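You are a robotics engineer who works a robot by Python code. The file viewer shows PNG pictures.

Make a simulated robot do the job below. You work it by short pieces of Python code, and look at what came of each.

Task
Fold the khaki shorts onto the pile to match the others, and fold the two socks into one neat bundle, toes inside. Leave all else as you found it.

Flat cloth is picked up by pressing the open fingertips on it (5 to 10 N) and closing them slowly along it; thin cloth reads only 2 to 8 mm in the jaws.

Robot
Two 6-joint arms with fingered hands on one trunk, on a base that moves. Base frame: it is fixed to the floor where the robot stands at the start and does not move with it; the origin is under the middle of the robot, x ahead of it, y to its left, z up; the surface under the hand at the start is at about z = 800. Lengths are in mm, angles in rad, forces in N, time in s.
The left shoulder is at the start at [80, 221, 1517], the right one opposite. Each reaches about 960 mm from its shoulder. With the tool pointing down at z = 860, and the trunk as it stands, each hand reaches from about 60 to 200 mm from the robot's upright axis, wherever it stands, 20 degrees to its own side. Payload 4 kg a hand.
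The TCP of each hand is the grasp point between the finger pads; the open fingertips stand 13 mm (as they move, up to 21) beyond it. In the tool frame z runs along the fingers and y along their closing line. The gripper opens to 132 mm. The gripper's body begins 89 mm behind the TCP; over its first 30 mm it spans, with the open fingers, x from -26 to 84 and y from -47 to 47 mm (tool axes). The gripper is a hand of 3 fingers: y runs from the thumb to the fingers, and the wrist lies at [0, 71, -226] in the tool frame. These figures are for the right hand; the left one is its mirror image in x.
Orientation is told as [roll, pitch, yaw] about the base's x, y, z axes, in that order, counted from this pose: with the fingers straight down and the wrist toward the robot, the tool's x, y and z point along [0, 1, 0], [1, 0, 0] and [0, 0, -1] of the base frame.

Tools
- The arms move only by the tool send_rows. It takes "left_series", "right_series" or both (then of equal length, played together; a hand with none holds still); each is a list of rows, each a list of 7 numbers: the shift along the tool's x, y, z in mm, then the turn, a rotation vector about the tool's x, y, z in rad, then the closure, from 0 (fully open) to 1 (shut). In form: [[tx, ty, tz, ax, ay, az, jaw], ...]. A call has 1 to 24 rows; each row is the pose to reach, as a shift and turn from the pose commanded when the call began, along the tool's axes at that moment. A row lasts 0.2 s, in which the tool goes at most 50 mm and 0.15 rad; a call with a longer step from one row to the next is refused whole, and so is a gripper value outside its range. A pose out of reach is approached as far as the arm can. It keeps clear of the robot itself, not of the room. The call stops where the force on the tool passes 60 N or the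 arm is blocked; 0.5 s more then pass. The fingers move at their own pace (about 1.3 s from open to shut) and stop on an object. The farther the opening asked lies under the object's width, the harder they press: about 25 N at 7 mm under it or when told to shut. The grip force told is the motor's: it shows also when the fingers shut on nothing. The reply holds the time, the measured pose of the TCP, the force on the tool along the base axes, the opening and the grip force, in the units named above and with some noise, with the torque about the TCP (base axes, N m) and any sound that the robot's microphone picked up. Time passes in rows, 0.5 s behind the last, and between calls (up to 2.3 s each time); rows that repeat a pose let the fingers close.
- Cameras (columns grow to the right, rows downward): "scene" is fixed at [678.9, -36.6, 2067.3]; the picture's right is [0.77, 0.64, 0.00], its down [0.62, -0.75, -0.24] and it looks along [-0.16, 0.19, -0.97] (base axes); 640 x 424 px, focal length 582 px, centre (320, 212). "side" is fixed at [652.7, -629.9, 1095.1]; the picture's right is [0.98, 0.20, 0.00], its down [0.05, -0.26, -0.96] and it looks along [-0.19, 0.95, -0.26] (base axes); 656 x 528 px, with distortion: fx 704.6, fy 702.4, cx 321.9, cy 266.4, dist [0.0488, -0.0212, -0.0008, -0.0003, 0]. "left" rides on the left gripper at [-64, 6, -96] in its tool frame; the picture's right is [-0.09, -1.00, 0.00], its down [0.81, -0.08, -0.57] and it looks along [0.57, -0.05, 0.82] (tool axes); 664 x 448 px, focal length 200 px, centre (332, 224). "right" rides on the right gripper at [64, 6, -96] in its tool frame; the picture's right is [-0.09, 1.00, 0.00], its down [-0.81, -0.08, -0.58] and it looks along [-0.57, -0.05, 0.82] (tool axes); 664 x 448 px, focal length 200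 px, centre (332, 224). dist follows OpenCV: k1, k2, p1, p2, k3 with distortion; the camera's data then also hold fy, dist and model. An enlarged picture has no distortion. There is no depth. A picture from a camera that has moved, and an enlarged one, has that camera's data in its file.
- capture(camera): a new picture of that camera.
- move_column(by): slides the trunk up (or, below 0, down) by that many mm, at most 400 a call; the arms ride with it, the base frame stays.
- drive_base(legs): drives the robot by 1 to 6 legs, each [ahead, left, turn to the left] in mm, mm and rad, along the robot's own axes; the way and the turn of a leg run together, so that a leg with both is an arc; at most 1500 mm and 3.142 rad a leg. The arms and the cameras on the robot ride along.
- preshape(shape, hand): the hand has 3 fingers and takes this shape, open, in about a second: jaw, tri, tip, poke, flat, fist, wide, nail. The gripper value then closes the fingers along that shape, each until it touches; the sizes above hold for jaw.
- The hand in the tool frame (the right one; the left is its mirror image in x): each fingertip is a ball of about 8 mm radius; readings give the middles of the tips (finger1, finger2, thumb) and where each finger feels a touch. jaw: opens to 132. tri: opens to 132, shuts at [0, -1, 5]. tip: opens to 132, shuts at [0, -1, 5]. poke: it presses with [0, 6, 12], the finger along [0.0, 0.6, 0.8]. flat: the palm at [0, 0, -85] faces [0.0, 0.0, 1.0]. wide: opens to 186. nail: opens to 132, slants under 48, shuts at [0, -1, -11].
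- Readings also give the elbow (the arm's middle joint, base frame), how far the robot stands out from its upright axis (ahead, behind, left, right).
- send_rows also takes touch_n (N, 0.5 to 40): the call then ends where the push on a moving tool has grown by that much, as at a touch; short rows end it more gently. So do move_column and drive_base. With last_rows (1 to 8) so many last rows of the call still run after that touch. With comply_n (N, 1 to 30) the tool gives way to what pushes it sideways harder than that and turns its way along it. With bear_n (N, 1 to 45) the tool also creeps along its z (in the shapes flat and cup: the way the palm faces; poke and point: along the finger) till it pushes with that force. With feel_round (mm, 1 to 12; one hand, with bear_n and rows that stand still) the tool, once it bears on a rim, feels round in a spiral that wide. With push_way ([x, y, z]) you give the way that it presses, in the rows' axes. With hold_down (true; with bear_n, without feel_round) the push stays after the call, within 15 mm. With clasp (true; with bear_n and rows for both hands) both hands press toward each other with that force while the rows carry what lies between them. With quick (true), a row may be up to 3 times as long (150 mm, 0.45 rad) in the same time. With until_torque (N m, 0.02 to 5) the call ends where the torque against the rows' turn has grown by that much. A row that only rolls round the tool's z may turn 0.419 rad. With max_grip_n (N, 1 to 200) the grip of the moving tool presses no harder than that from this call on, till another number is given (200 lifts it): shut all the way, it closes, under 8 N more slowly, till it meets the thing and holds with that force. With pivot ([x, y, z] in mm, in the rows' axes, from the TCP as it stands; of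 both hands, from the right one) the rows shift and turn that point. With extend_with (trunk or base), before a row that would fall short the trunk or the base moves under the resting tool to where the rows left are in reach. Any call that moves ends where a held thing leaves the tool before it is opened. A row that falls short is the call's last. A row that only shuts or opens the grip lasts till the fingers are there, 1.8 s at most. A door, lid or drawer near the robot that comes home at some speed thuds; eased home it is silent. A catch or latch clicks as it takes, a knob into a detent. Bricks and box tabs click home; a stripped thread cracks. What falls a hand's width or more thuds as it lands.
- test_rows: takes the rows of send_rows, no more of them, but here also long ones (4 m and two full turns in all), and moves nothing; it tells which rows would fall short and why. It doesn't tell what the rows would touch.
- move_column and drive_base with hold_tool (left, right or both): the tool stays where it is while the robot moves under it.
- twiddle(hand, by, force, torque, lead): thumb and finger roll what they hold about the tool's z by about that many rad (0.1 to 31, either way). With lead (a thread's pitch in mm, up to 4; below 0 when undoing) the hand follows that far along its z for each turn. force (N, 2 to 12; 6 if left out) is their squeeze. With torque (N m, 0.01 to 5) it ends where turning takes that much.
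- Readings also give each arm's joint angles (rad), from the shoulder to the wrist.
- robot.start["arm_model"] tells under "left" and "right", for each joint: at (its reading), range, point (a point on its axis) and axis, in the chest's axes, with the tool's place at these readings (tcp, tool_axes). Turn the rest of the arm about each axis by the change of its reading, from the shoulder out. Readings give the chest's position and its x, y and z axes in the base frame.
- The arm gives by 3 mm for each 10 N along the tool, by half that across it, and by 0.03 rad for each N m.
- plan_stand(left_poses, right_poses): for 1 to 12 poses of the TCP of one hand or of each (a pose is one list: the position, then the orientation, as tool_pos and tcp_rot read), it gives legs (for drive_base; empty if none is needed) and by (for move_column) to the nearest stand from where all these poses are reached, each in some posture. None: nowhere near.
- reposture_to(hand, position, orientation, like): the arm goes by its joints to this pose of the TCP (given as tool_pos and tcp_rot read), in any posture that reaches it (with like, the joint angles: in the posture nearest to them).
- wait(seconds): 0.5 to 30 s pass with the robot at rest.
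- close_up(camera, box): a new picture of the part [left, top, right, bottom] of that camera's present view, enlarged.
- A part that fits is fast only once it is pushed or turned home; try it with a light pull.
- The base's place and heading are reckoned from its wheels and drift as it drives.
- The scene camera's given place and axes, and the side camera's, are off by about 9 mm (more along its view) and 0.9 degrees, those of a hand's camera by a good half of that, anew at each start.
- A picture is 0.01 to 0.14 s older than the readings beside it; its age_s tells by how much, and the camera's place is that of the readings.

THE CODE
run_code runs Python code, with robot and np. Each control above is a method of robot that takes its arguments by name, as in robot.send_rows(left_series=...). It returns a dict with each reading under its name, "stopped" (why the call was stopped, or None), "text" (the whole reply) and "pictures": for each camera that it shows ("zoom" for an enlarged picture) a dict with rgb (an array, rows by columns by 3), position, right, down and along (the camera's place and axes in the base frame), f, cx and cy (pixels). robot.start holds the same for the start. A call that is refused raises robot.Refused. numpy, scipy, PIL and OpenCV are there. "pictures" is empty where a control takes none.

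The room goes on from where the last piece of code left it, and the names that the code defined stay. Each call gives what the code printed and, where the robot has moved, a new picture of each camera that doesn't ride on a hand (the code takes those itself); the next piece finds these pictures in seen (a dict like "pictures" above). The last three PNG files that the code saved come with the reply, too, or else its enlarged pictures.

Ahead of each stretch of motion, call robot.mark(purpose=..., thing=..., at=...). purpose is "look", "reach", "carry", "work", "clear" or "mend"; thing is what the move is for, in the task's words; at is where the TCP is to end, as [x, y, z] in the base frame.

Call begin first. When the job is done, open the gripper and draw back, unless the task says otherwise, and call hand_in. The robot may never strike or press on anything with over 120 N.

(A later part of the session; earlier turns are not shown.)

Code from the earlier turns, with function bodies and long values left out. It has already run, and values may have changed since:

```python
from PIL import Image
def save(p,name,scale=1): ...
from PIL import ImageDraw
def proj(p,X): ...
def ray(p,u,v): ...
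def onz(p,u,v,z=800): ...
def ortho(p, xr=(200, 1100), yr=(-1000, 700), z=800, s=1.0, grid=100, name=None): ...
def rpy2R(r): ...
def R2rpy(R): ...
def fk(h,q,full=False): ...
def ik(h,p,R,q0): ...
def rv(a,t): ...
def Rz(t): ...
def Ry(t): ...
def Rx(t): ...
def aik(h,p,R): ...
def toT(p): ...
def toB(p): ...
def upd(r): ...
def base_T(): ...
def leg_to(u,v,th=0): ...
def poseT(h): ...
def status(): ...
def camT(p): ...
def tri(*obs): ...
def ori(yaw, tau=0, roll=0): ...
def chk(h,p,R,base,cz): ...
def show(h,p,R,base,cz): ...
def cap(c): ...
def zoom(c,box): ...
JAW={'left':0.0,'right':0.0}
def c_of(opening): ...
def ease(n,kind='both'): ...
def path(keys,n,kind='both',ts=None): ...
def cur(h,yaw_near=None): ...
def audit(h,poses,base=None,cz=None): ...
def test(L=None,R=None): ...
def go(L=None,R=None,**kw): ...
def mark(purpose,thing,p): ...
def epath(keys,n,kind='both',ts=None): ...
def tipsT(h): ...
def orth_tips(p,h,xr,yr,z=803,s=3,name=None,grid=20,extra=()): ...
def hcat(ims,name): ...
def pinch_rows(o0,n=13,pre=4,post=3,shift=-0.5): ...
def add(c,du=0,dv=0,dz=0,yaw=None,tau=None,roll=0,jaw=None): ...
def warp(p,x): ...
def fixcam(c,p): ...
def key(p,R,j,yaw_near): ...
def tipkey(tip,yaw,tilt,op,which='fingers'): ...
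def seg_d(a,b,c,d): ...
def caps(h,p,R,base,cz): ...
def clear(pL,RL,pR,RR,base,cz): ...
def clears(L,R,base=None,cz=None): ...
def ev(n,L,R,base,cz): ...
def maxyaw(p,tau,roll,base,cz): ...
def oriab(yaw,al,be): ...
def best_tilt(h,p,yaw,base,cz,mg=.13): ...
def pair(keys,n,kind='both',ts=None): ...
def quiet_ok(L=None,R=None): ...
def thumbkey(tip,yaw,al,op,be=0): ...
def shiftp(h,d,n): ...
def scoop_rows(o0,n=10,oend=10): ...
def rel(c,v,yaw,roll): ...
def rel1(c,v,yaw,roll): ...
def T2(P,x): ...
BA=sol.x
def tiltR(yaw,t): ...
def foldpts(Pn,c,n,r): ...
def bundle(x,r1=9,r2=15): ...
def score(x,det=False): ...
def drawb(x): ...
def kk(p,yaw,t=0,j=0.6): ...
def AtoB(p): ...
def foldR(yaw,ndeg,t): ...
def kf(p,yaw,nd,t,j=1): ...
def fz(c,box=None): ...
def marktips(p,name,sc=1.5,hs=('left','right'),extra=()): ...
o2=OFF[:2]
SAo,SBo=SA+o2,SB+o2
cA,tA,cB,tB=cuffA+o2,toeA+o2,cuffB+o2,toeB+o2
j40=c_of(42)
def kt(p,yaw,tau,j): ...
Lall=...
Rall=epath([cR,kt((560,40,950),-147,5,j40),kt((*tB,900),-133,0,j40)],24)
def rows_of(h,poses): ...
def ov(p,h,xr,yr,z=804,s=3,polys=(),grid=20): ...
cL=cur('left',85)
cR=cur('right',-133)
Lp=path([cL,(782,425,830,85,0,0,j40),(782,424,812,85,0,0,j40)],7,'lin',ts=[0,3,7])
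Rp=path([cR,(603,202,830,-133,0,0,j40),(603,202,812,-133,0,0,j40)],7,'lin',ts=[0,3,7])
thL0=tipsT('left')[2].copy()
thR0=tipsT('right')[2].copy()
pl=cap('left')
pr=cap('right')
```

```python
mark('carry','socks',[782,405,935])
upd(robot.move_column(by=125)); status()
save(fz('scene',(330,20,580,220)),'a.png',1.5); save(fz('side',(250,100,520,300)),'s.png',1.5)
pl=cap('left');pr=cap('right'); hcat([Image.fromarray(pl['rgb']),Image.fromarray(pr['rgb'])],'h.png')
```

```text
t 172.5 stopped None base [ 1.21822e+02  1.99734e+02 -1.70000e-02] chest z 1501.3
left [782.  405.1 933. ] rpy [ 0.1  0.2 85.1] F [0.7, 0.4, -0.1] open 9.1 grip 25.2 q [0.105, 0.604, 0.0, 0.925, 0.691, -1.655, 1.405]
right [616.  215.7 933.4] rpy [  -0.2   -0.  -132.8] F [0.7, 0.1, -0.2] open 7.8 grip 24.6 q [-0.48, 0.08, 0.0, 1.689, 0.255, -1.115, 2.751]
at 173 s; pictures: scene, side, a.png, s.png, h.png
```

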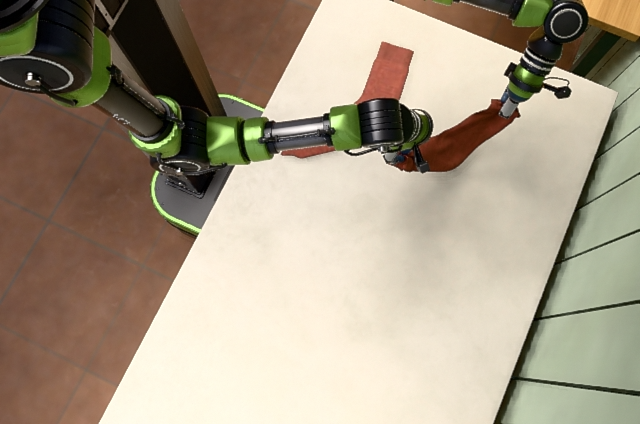

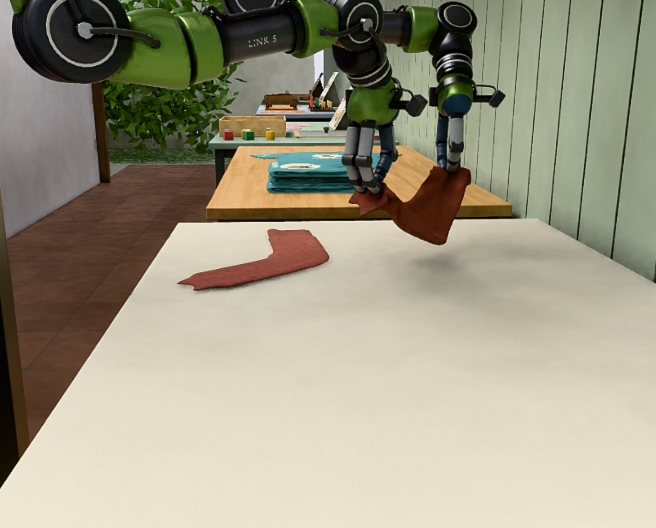

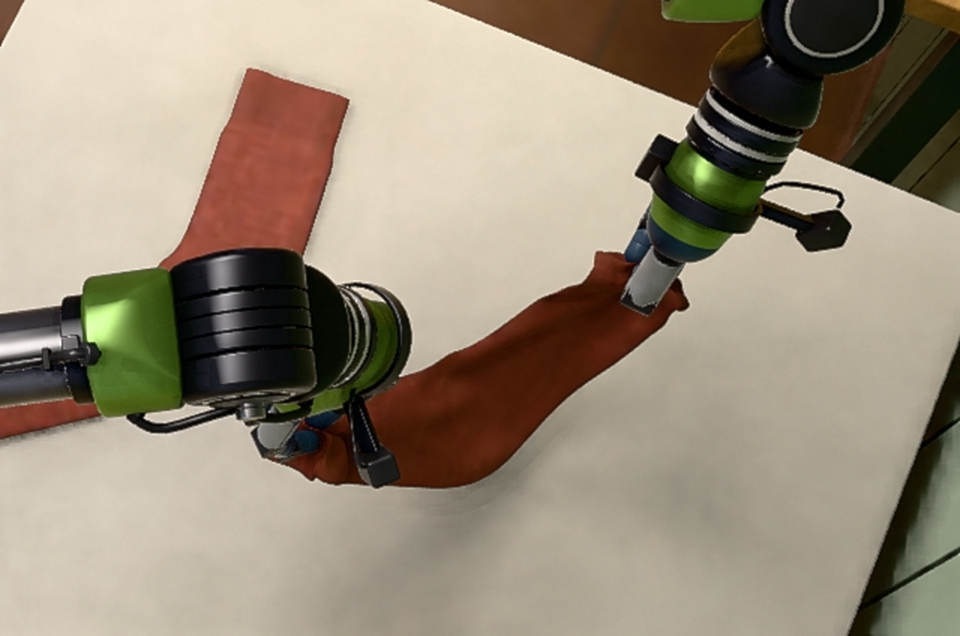

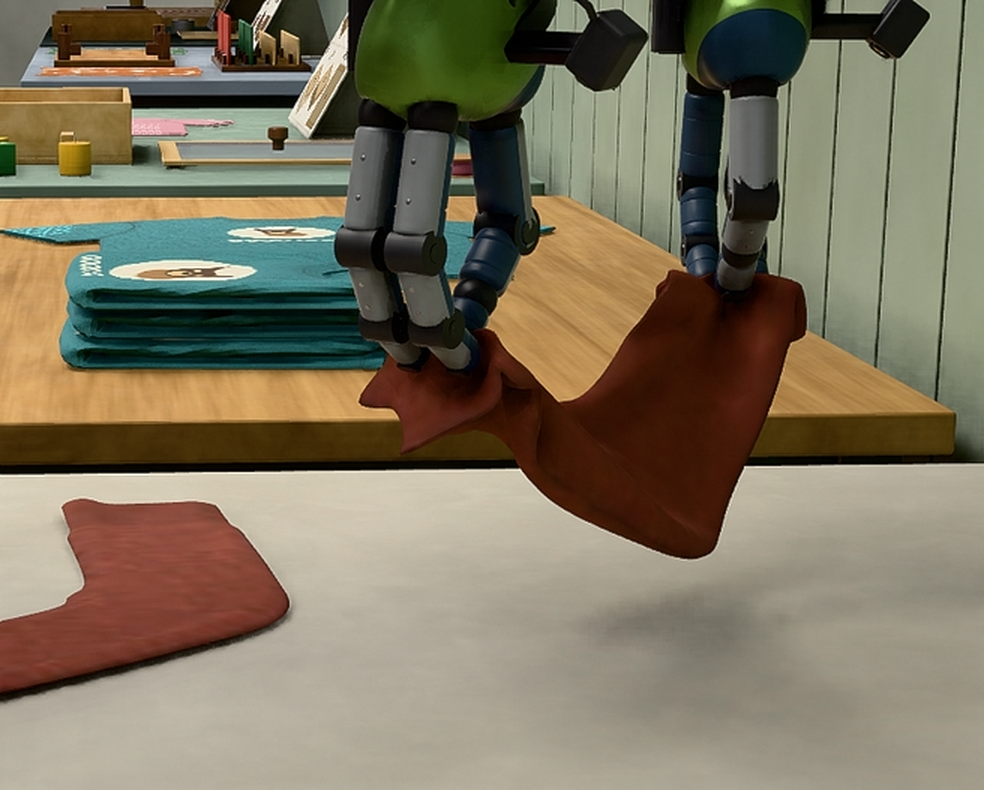

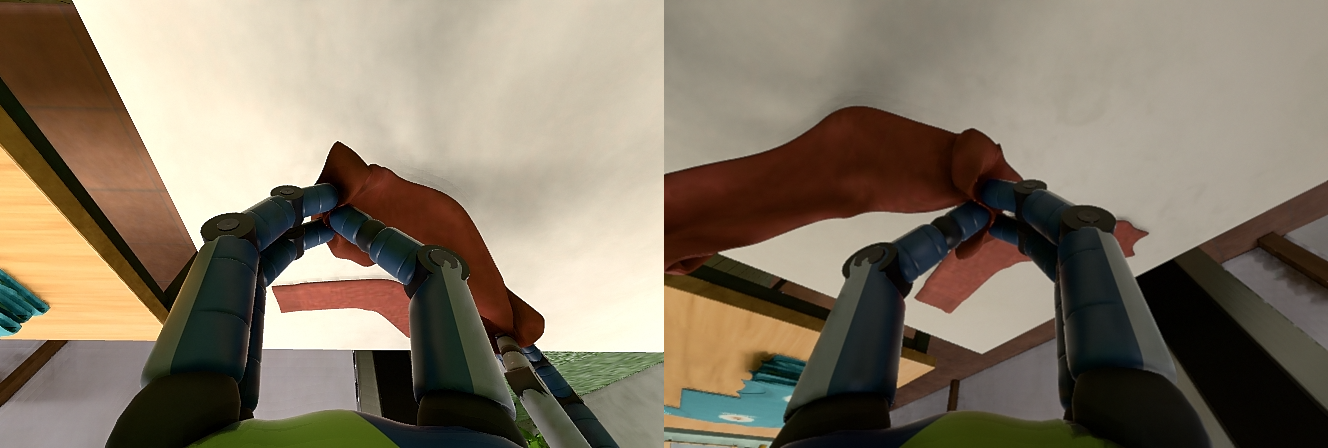

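```python
pa=fz('scene',(330,20,580,220)); pb=fz('side',(250,100,520,300))
```

```text
at 173 s; pictures: 305_zoom.png, 306_zoom.png
```

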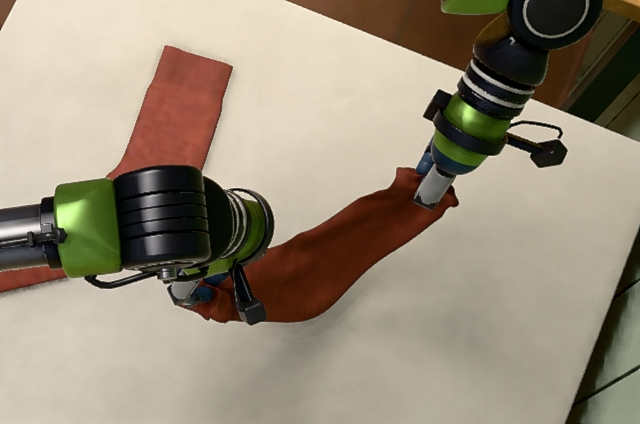

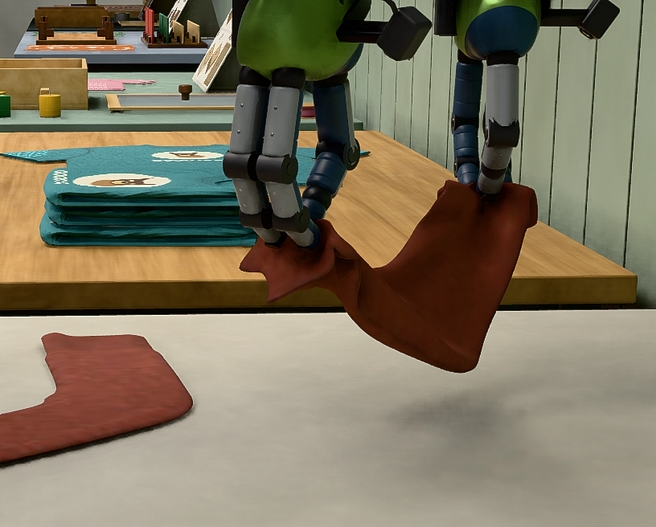

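```python
H,e=tri((pa,318,317),(pb,470,371)); print('heel',H,e)
def BtoA(p): return T2((np.array(p[:2])-o2)[None],BA)[0]+o2
pLB=poseT('left')[0]; pRB=poseT('right')[0]
corrL=np.array([4.,-8]); corrR=np.array([2.,-2])
fL=BtoA(pLB[:2]-corrL); fR=BtoA(pRB[:2]-corrR); print('final TCPs (scene frame)',fL,fR)
ch=(fL-fR)/np.linalg.norm(fL-fR); nrm=np.array([ch[1],-ch[0]]); print('chord',ch,'outward',nrm)
dA=(SAo-fR)@nrm; heelA=SAo[dA.argmax()]; print('heel A',heelA,dA.max(),'hanging heel mapped',BtoA(H),'offset',(heelA-BtoA(H))@nrm,(heelA-BtoA(H))@ch)
```

```text
heel [738.4 269.8 832.5] [1.3, 1.3]
final TCPs (scene frame) [507.28069194 457.92930732] [399.96845015 226.5043288 ]
chord [0.42067567 0.9072111 ] outward [ 0.9072111  -0.42067567]
heel A [554.5 293. ] 112.21962680666894 hanging heel mapped [506.4209766  309.25175389] offset 50.454541195800914 5.481903667604626
at 173 s; pictures: none, as the robot has not moved
```

```python
cL=cur('left',85);cR=cur('right',-133)
yL=cL[3]+15.1;yR=cR[3]+15.1
gL=fL+np.array([2,-4]); gR=fR+np.array([1,-1])
Lp=epath([cL,(*(gL+110*nrm),935,yL-4,0,0,1),(*(gL+50*nrm),917,yL,0,0,1)],13)
Rp=epath([cR,(*(gR+110*nrm),935,yR-4,0,0,1),(*(gR+50*nrm),917,yR,0,0,1)],13)
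print([round(np.linalg.norm(a[0]-b_[0])) for a,b_ in zip(Lp,Rp)])
# keep the hands' distance fixed: move the pair rigidly
mid0=(np.array(cL[:2])+cR[:2])/2; half0=(np.array(cL[:2])-cR[:2])/2
mid1=(gL+gR)/2+50*nrm; half1=(gL-gR)/2
a0_,a1_=np.arctan2(half0[1],half0[0]),np.arctan2(half1[1],half1[0])
Lp=[];Rp=[]
for t in ease(13,'both'):
    m_=mid0+(mid1-mid0)*t; an=a0_+(a1_-a0_)*t; hl=np.linalg.norm(half0)*(1-t)+np.linalg.norm(half1)*t; hv=hl*np.array([np.cos(an),np.sin(an)]); z=933-16*t**3
    Lp.append((np.r_[m_+hv,z],ori(cL[3]+15.1*t,0,0),1)); Rp.append((np.r_[m_-hv,z],ori(cR[3]+15.1*t,0,0),1))
audit('left',Lp);audit('right',Rp)
ok,t=quiet_ok(Lp,Rp); print(t[:200])
if ok:
    mark('carry','socks',Lp[-1][0]); go(Lp,Rp)
    pl=cap('left');pr=cap('right')
    hcat([ov(pl,'left',(400,640),(280,560),z=805,s=2.6,polys=[SAo]),ov(pr,'right',(320,600),(120,400),z=805,s=2.6,polys=[SAo])],'o.png')
    pb=fz('side',(160,130,420,320)); save(pb,'s.png',1.5)
```

```text
[253, 254, 257, 259, 261, 262, 262, 260, 257, 254, 253, 253, 253]
left margins [0.36, 0.34, 0.31, 0.29, 0.27, 0.26, 0.26, 0.25, 0.25, 0.26, 0.26, 0.27, 0.27] maxD 675 step 22.2 0.025
right margins [0.26, 0.27, 0.28, 0.29, 0.3, 0.31, 0.32, 0.33, 0.34, 0.35, 0.35, 0.36, 0.36] maxD 536 step 16.4 0.025
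every row is in reach
left fingertips at the last pose, as now bent (base frame): [[428.0, 576.0, 915.0], [406.0, 566.0, 916.0], [423.0, 559.0, 918.0]]
right fingertips at the last pose, as now bent (
t 175.9 stopped None base [ 1.21822e+02  1.99734e+02 -1.70000e-02] chest z 1500.2
left [554.2 432.2 918.3] rpy [2.000e-01 1.000e-01 1.001e+02] F [0.2, -0.1, -0.2] open 9.0 grip 25.0 q [0.248, -0.093, 0.0, 1.833, 0.71, -1.74, 1.637]
right [446.6 204.2 917.8] rpy [  -0.2    0.2 -117.4] F [0.1, -0.6, 0.7] open 7.8 grip 25.5 q [-0.656, -0.302, 0.0, 2.019, 0.323, -1.086, 2.637]
at 176 s; pictures: scene, side, o.png, s.png
```

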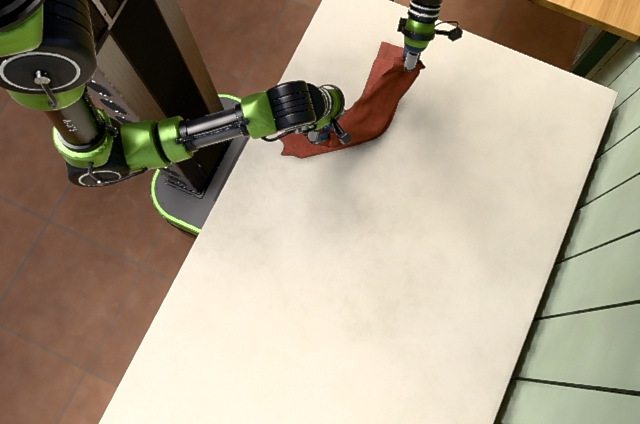

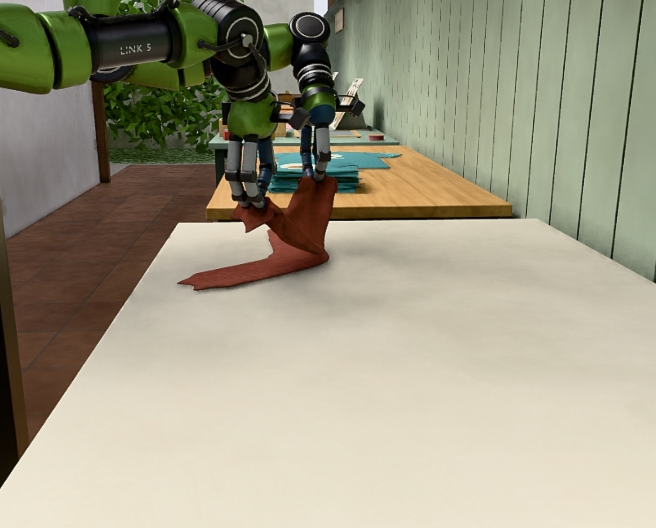

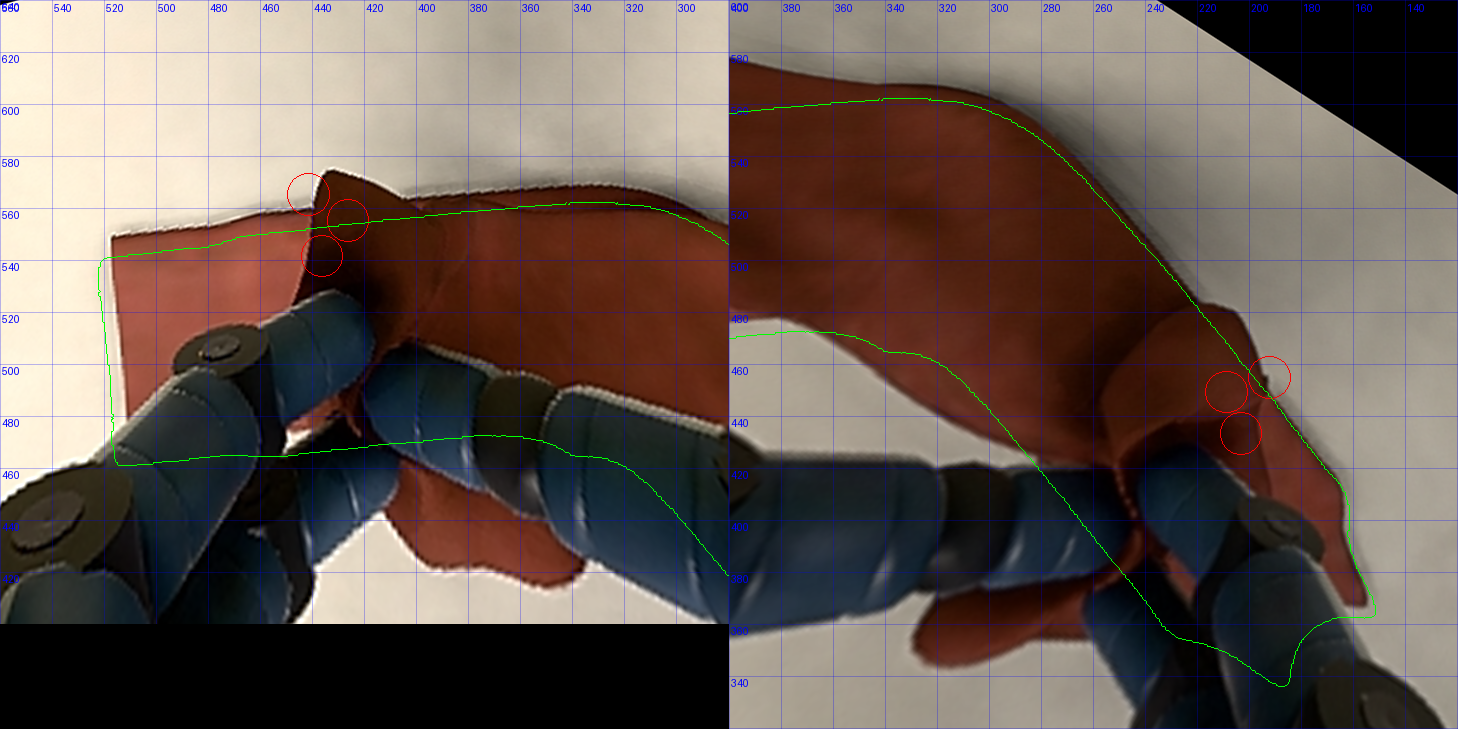

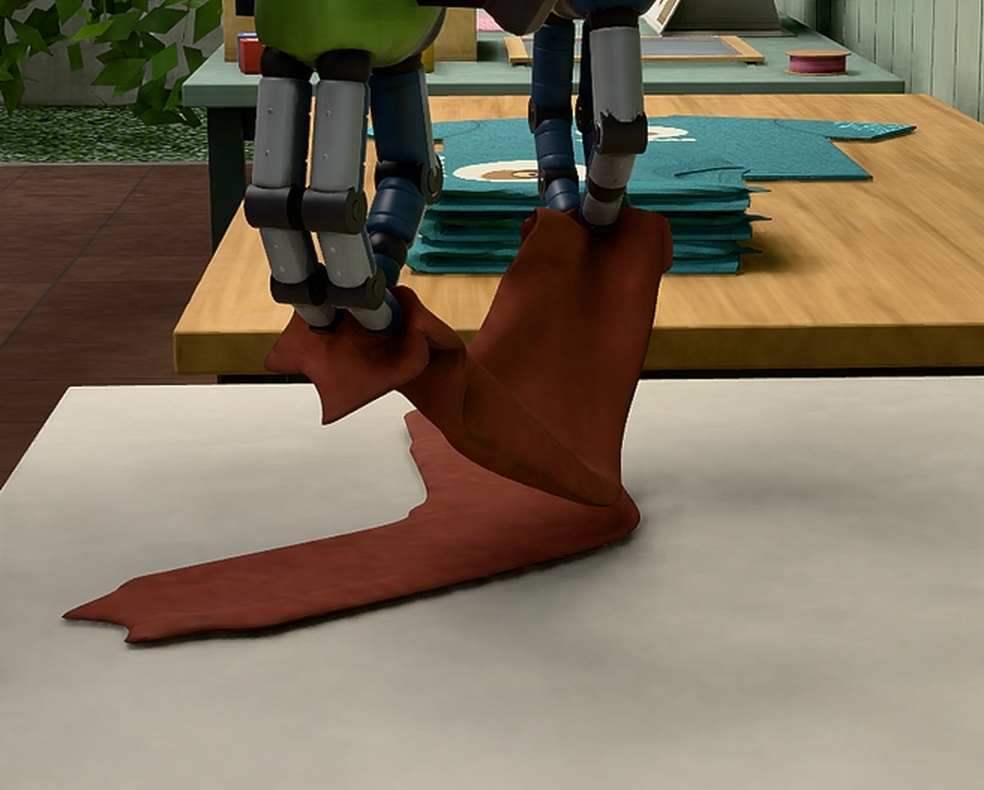

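```python
gL=fL+np.array([7,-5]); gR=fR+np.array([3,1])
cL=cur('left',100);cR=cur('right',-118)
way=[(52,903),(32,878),(15,853),(4,832),(0,822)]
Lp=epath([cL]+[(*(gL+d*nrm),z,cL[3],0,0,1) for d,z in way],9)
Rp=epath([cR]+[(*(gR+d*nrm),z,cR[3],0,0,1) for d,z in way],9)
ok,t=quiet_ok(Lp,Rp); print(t[:100])
if ok:
    mark('carry','socks',Lp[-1][0]); go(Lp,Rp)
    pl=cap('left');pr=cap('right')
    hcat([ov(pl,'left',(400,640),(280,560),z=807,s=2.6,polys=[SAo+[7,-5]]),ov(pr,'right',(320,600),(120,400),z=807,s=2.6,polys=[SAo+[3,1]])],'o.png')
    pb=fz('side',(160,170,380,320)); save(pb,'s.png',1.5)
    pa=fz('scene',(250,20,490,180)); ov(pa,None,(300,620),(120,560),z=806,s=2.4,polys=[SAo],grid=50).save('a.png')
```

```text
every row is in reach
left fingertips at the last pose, as now bent (base frame): [[384.0, 586.0, 81
t 178.5 stopped None base [ 1.21822e+02  1.99734e+02 -1.70000e-02] chest z 1500.2
left [513.9 454.7 822. ] rpy [ -0.2  -0.1 100. ] F [0.8, 1.3, 0.6] open 9.0 grip 25.1 q [0.344, -0.162, 0.0, 1.621, 0.689, -1.581, 1.377]
right [403.2 229.6 822.5] rpy [ 1.000e-01 -1.000e-01 -1.176e+02] F [-0.7, 0.3, 0.5] open 7.8 grip 25.5 q [-0.843, -0.316, 0.0, 1.751, 0.236, -0.768, 2.768]
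at 178 s; pictures: scene, side, o.png, s.png, a.png
```

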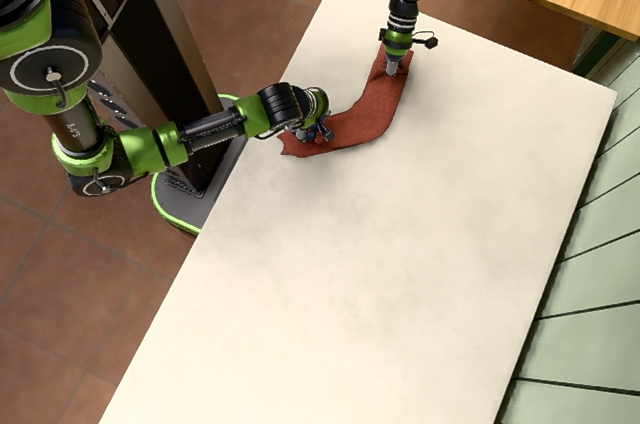

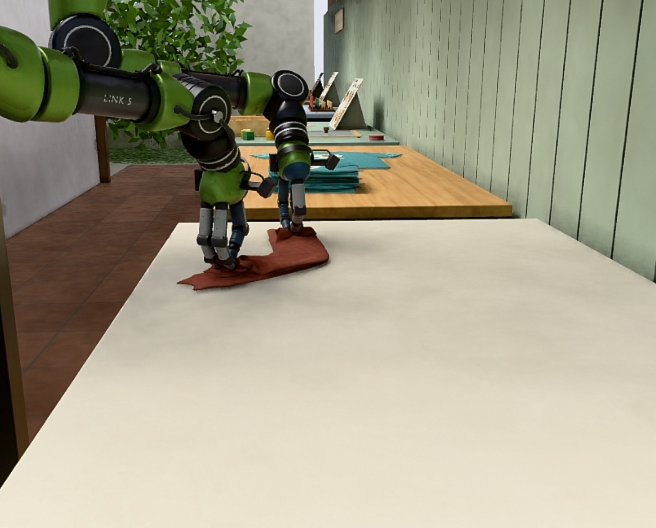

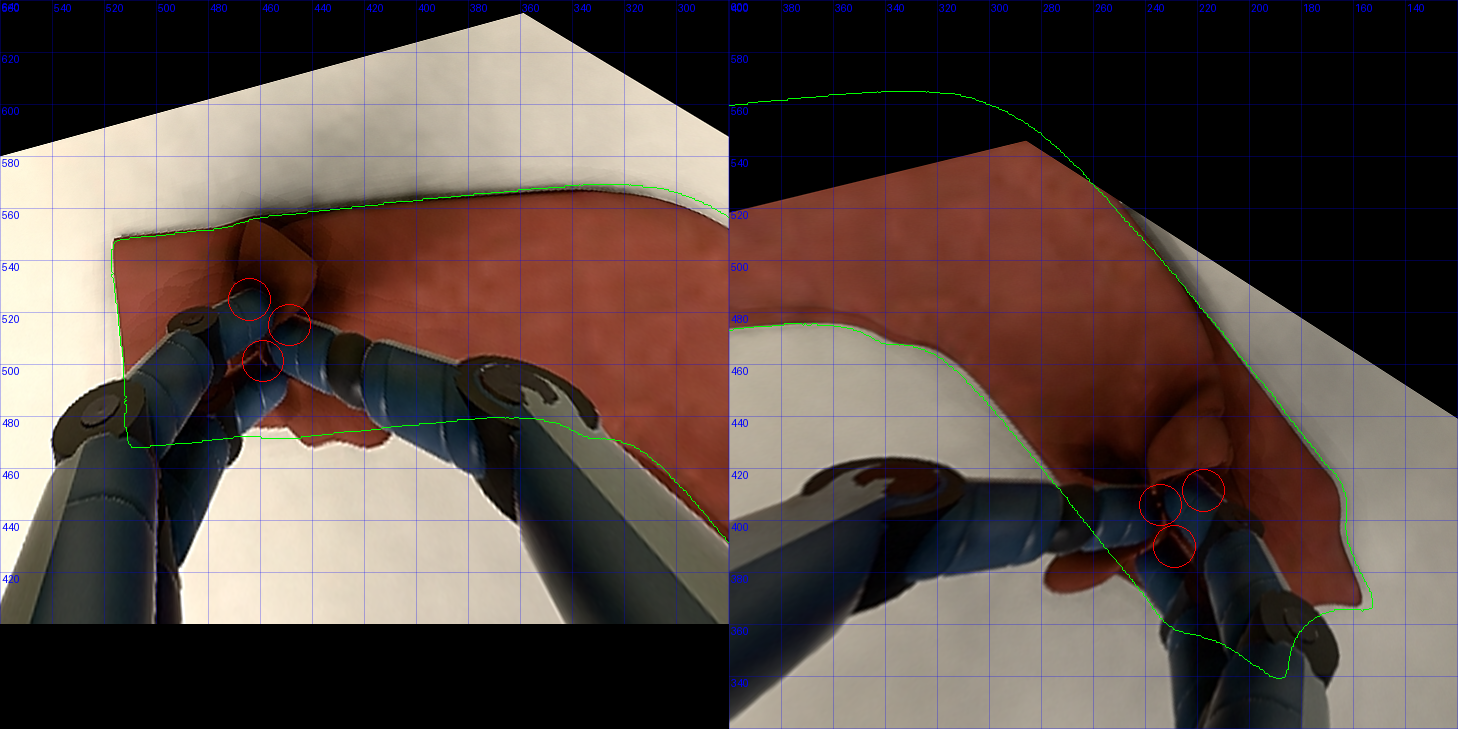

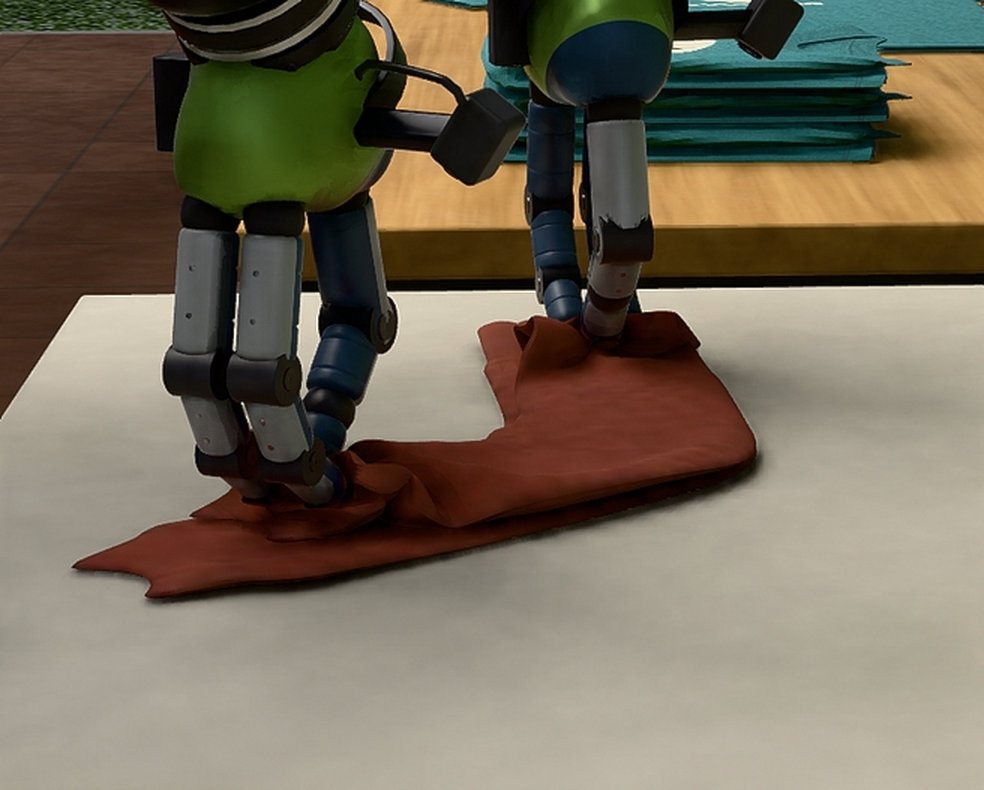

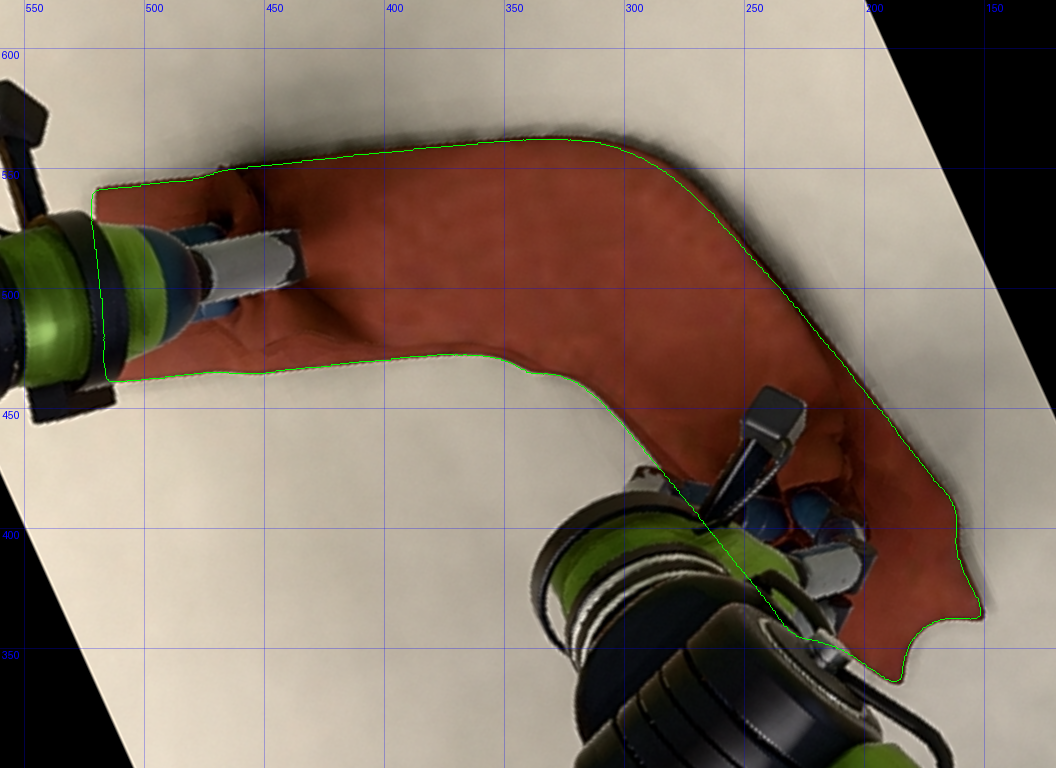

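```python
def unpinch(o0,o1,n,dz):
    rows=[]
    for i in range(1,n+1):
        o=o1*i/n; rows.append([0,0.5*max(o-o0,0),dz*min(1,i/2),0,0,0,c_of(o)])
    return [[float(x) for x in r] for r in rows]
mark('clear','socks',[511,473,820])
upd(robot.send_rows(left_series=unpinch(4,46,7,2),right_series=unpinch(4,46,7,2))); JAW['left']=JAW['right']=c_of(46); status()
pl=cap('left');pr=cap('right')
hcat([ov(pl,'left',(420,600),(380,560),z=808,s=3.6,polys=[SAo+[7,-5]]),ov(pr,'right',(320,500),(120,300),z=808,s=3.6,polys=[SAo+[3,1]])],'o.png')
pb=fz('side',(160,170,380,320)); save(pb,'s.png',1.5)
```

```text
t 180.4 stopped None base [ 1.21822e+02  1.99734e+02 -1.70000e-02] chest z 1500.2
left [511.1 474.9 821.1] rpy [ -0.2   0.  100.2] F [-0.2, 0.4, 0.2] open 45.8 grip 0.1 q [0.408, -0.15, 0.0, 1.604, 0.681, -1.618, 1.325]
right [393.9 210.2 820.7] rpy [ 1.000e-01 -1.000e-01 -1.175e+02] F [-0.2, -0.2, -0.3] open 46.0 grip 0.0 q [-0.82, -0.368, 0.0, 1.784, 0.262, -0.754, 2.726]
at 180 s; pictures: scene, side, o.png, s.png
```

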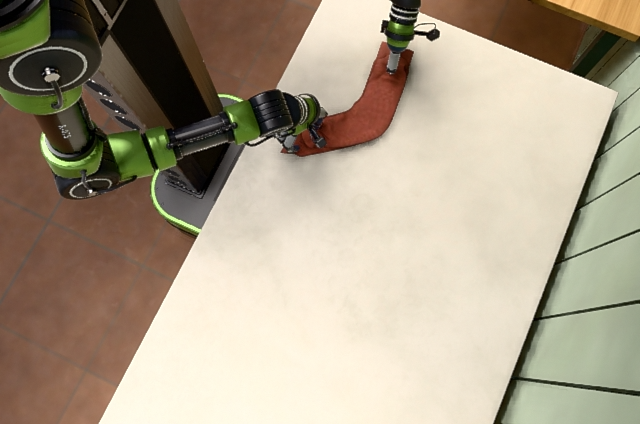

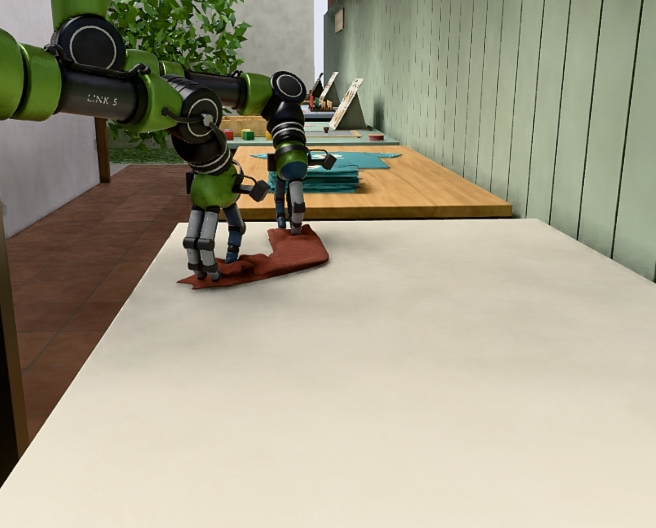

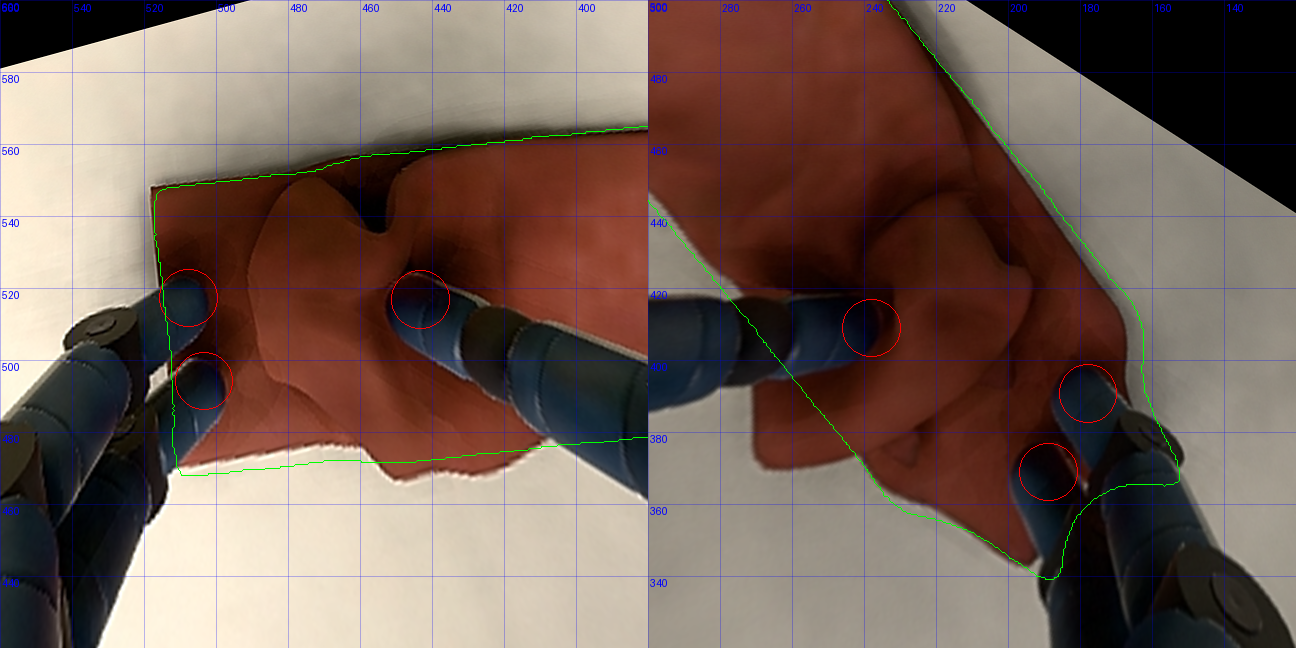

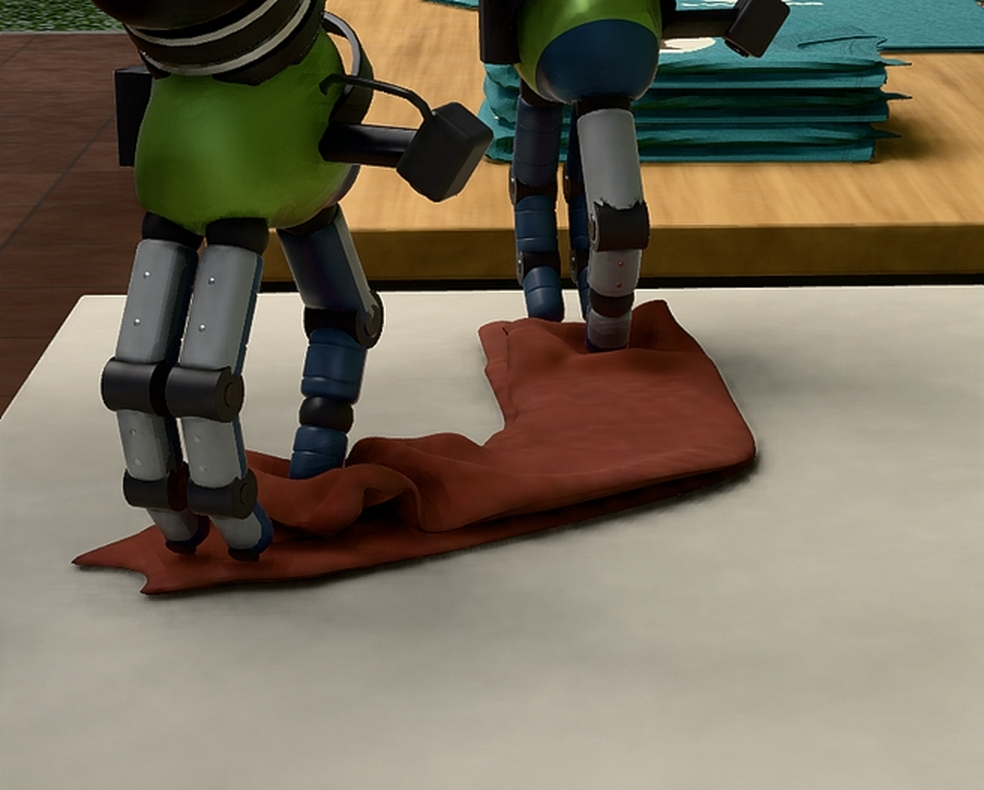

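```python
def bright(p,name,sc=1.5,g=0.6):
    a=(255*(np.asarray(p['rgb'])/255.)**g).astype('uint8'); I=Image.fromarray(a); I=I.resize((int(I.width*sc),int(I.height*sc)),Image.LANCZOS)
    if name: I.save(name)
    return I
bright(zoom('left',(220,100,460,300)),'l.png'); bright(zoom('right',(200,100,440,300)),'r.png')
hcat([bright(fz('side',(170,225,290,300)),None,1.2),bright(fz('side',(250,200,340,265)),None,1.2)],'s.png')
```

```text
at 180 s; pictures: l.png, r.png, s.png
```

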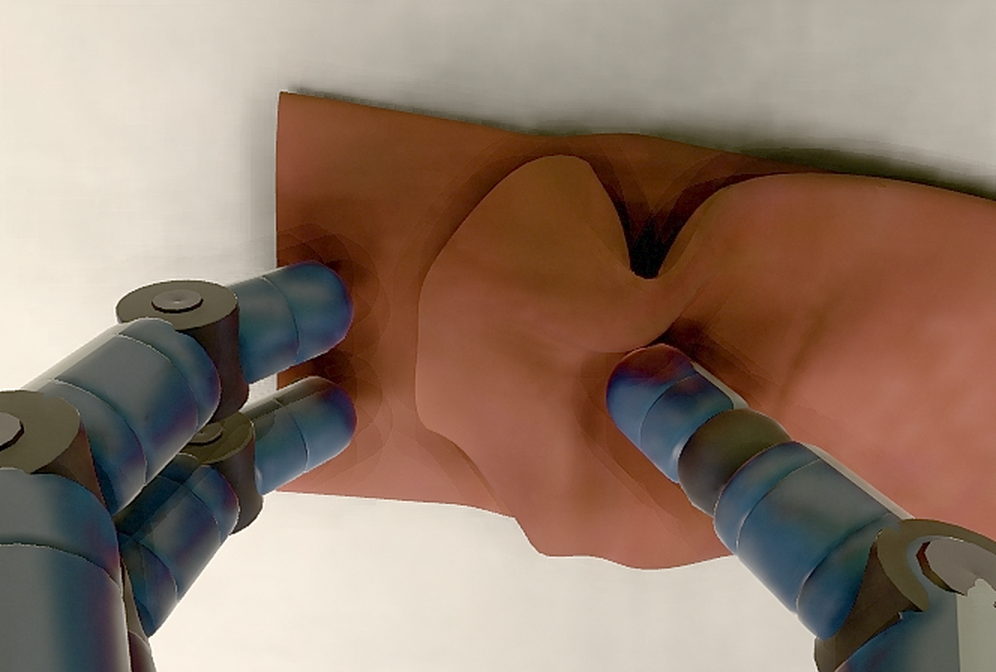

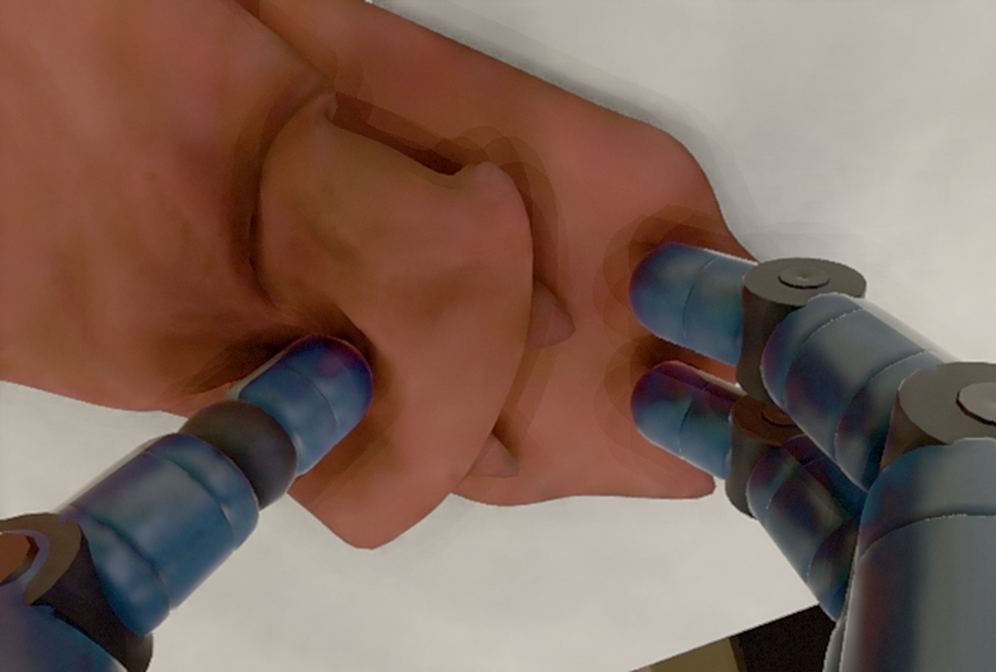

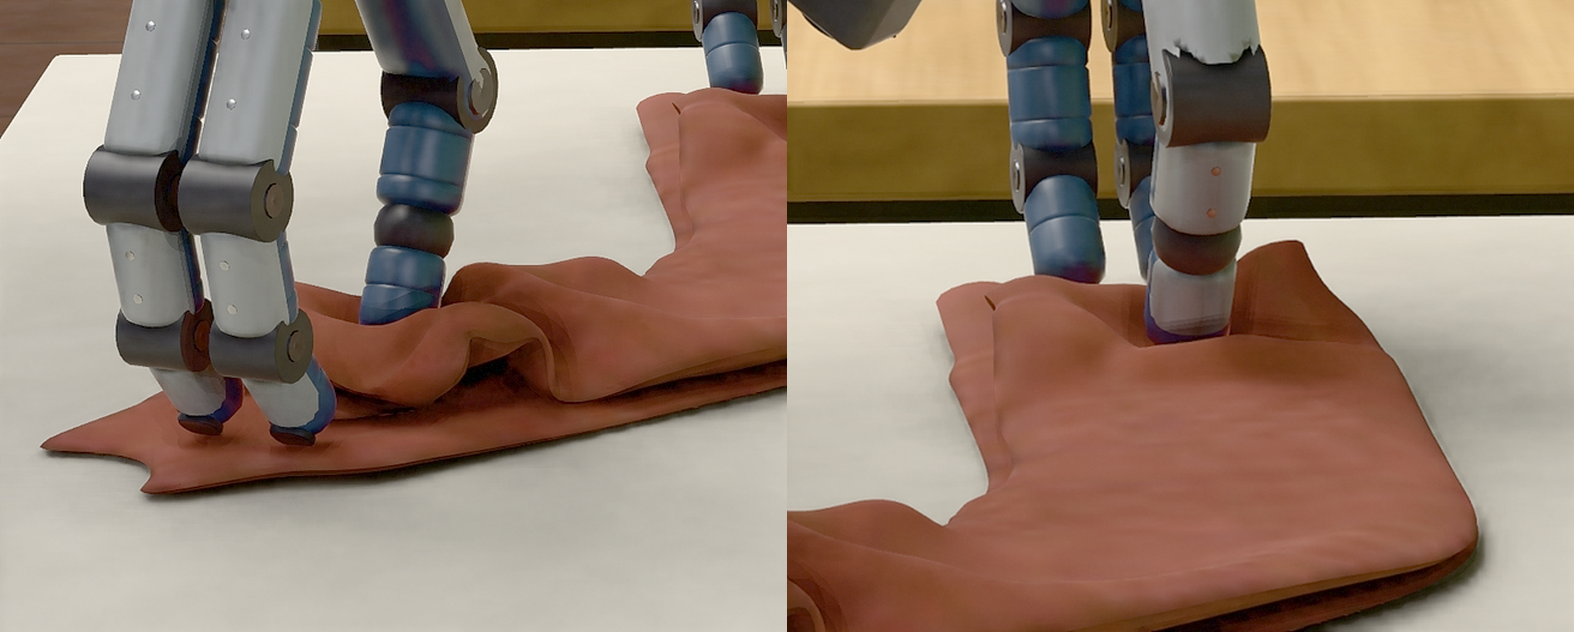

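```python
b=base_T(); cL=cur('left',100); cR=cur('right',-118); print(np.round(tipsT('right'),1))
nd=46; nv=np.array([np.cos(np.radians(nd)),np.sin(np.radians(nd))])
P0=np.array([403.5,229.])
arc=[(0,0,0),(8,25,6),(32,48,16),(68,56,28),(100,44,37),(114,26,40)]
for x,h,t in arc:
    ev(str((x,h,t)),cL,kf([*(P0+x*nv),813+h],-117.5,nd,t),b,1500)
```

```text
[[390.7 177.8 815.9]
 [368.9 188.8 815.8]
 [408.8 237.9 816.5]]
(0, 0, 0) | L m0.39 D555 q[ 0.42 -0.14  1.6   0.68 -1.62  1.32] | R m0.26 D528 q[-0.84 -0.3   1.71  0.25 -0.75  2.74] | clr 159
(8, 25, 6) | L m0.39 D555 q[ 0.42 -0.14  1.6   0.68 -1.62  1.32] | R m0.20 D519 q[-0.84 -0.23  1.75  0.22 -0.95  2.81] | clr 143
(32, 48, 16) | L m0.39 D555 q[ 0.42 -0.14  1.6   0.68 -1.62  1.32] | R m0.14 D537 q[-0.83 -0.07  1.67  0.19 -1.21  2.86] | clr 106
(68, 56, 28) | L m0.39 D555 q[ 0.42 -0.14  1.6   0.68 -1.62  1.32] | R m0.11 D594 q[-0.83  0.16  1.42  0.18 -1.39  2.9 ] | clr 55
(100, 44, 37) | L m0.39 D555 q[ 0.42 -0.14  1.6   0.68 -1.62  1.32] | R m0.11 D659 q[-0.83  0.38  1.04  0.19 -1.39  2.89] | clr 17
(114, 26, 40) | L m0.39 D555 q[ 0.42 -0.14  1.6   0.68 -1.62  1.32] | R m0.13 D693 q[-0.83  0.51  0.76  0.19 -1.3   2.88] | clr 6
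at 180 s; pictures: none, as the robot has not moved
```

```python
mark('work','socks',[403,229,814])
go(None,shiftp('right',(0,0,-7),3),touch_n=3)
r=upd(robot.send_rows(right_series=pinch_rows(46,n=11,pre=3,post=3),bear_n=7)); JAW['right']=1; status()
bright(zoom('right',(200,100,440,300)),'r.png'); bright(fz('side',(170,215,330,310)),'s.png',1.5)
```

```text
t 181.7 stopped stopped in row 3 (right hand): the force on the tool changed by as much as was asked; the commanded pose now lies on the row's line, as far along as the tool got base [ 1.21822e+02  1.99734e+02 -1.70000e-02] chest z 1500.1
left [510.9 474.6 820.6] rpy [-0.1  0.  99.9] F [1.2, -0.6, -0.2] open 45.9 grip 0.0 q [0.408, -0.15, 0.0, 1.604, 0.679, -1.618, 1.325]
right [393.4 209.6 816.6] rpy [ 1.000e-01  0.000e+00 -1.175e+02] F [-0.2, 0.2, 1.6] open 46.4 grip 0.0 q [-0.817, -0.368, 0.0, 1.775, 0.267, -0.745, 2.719]
t 186.6 stopped None base [ 1.21822e+02  1.99734e+02 -1.70000e-02] chest z 1500.4
left [510.7 474.6 820.8] rpy [-0.1  0.  99.9] F [1.1, 0.1, 0.1] open 45.9 grip 0.1 q [0.408, -0.15, 0.0, 1.602, 0.679, -1.618, 1.325]
right [403.7 229.2 816.5] rpy [ 2.000e-01 -1.000e-01 -1.175e+02] F [0.0, -1.7, 6.8] open 5.9 grip 24.8 q [-0.841, -0.312, 0.0, 1.73, 0.243, -0.75, 2.758]
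at 187 s; pictures: scene, side, r.png, s.png
```

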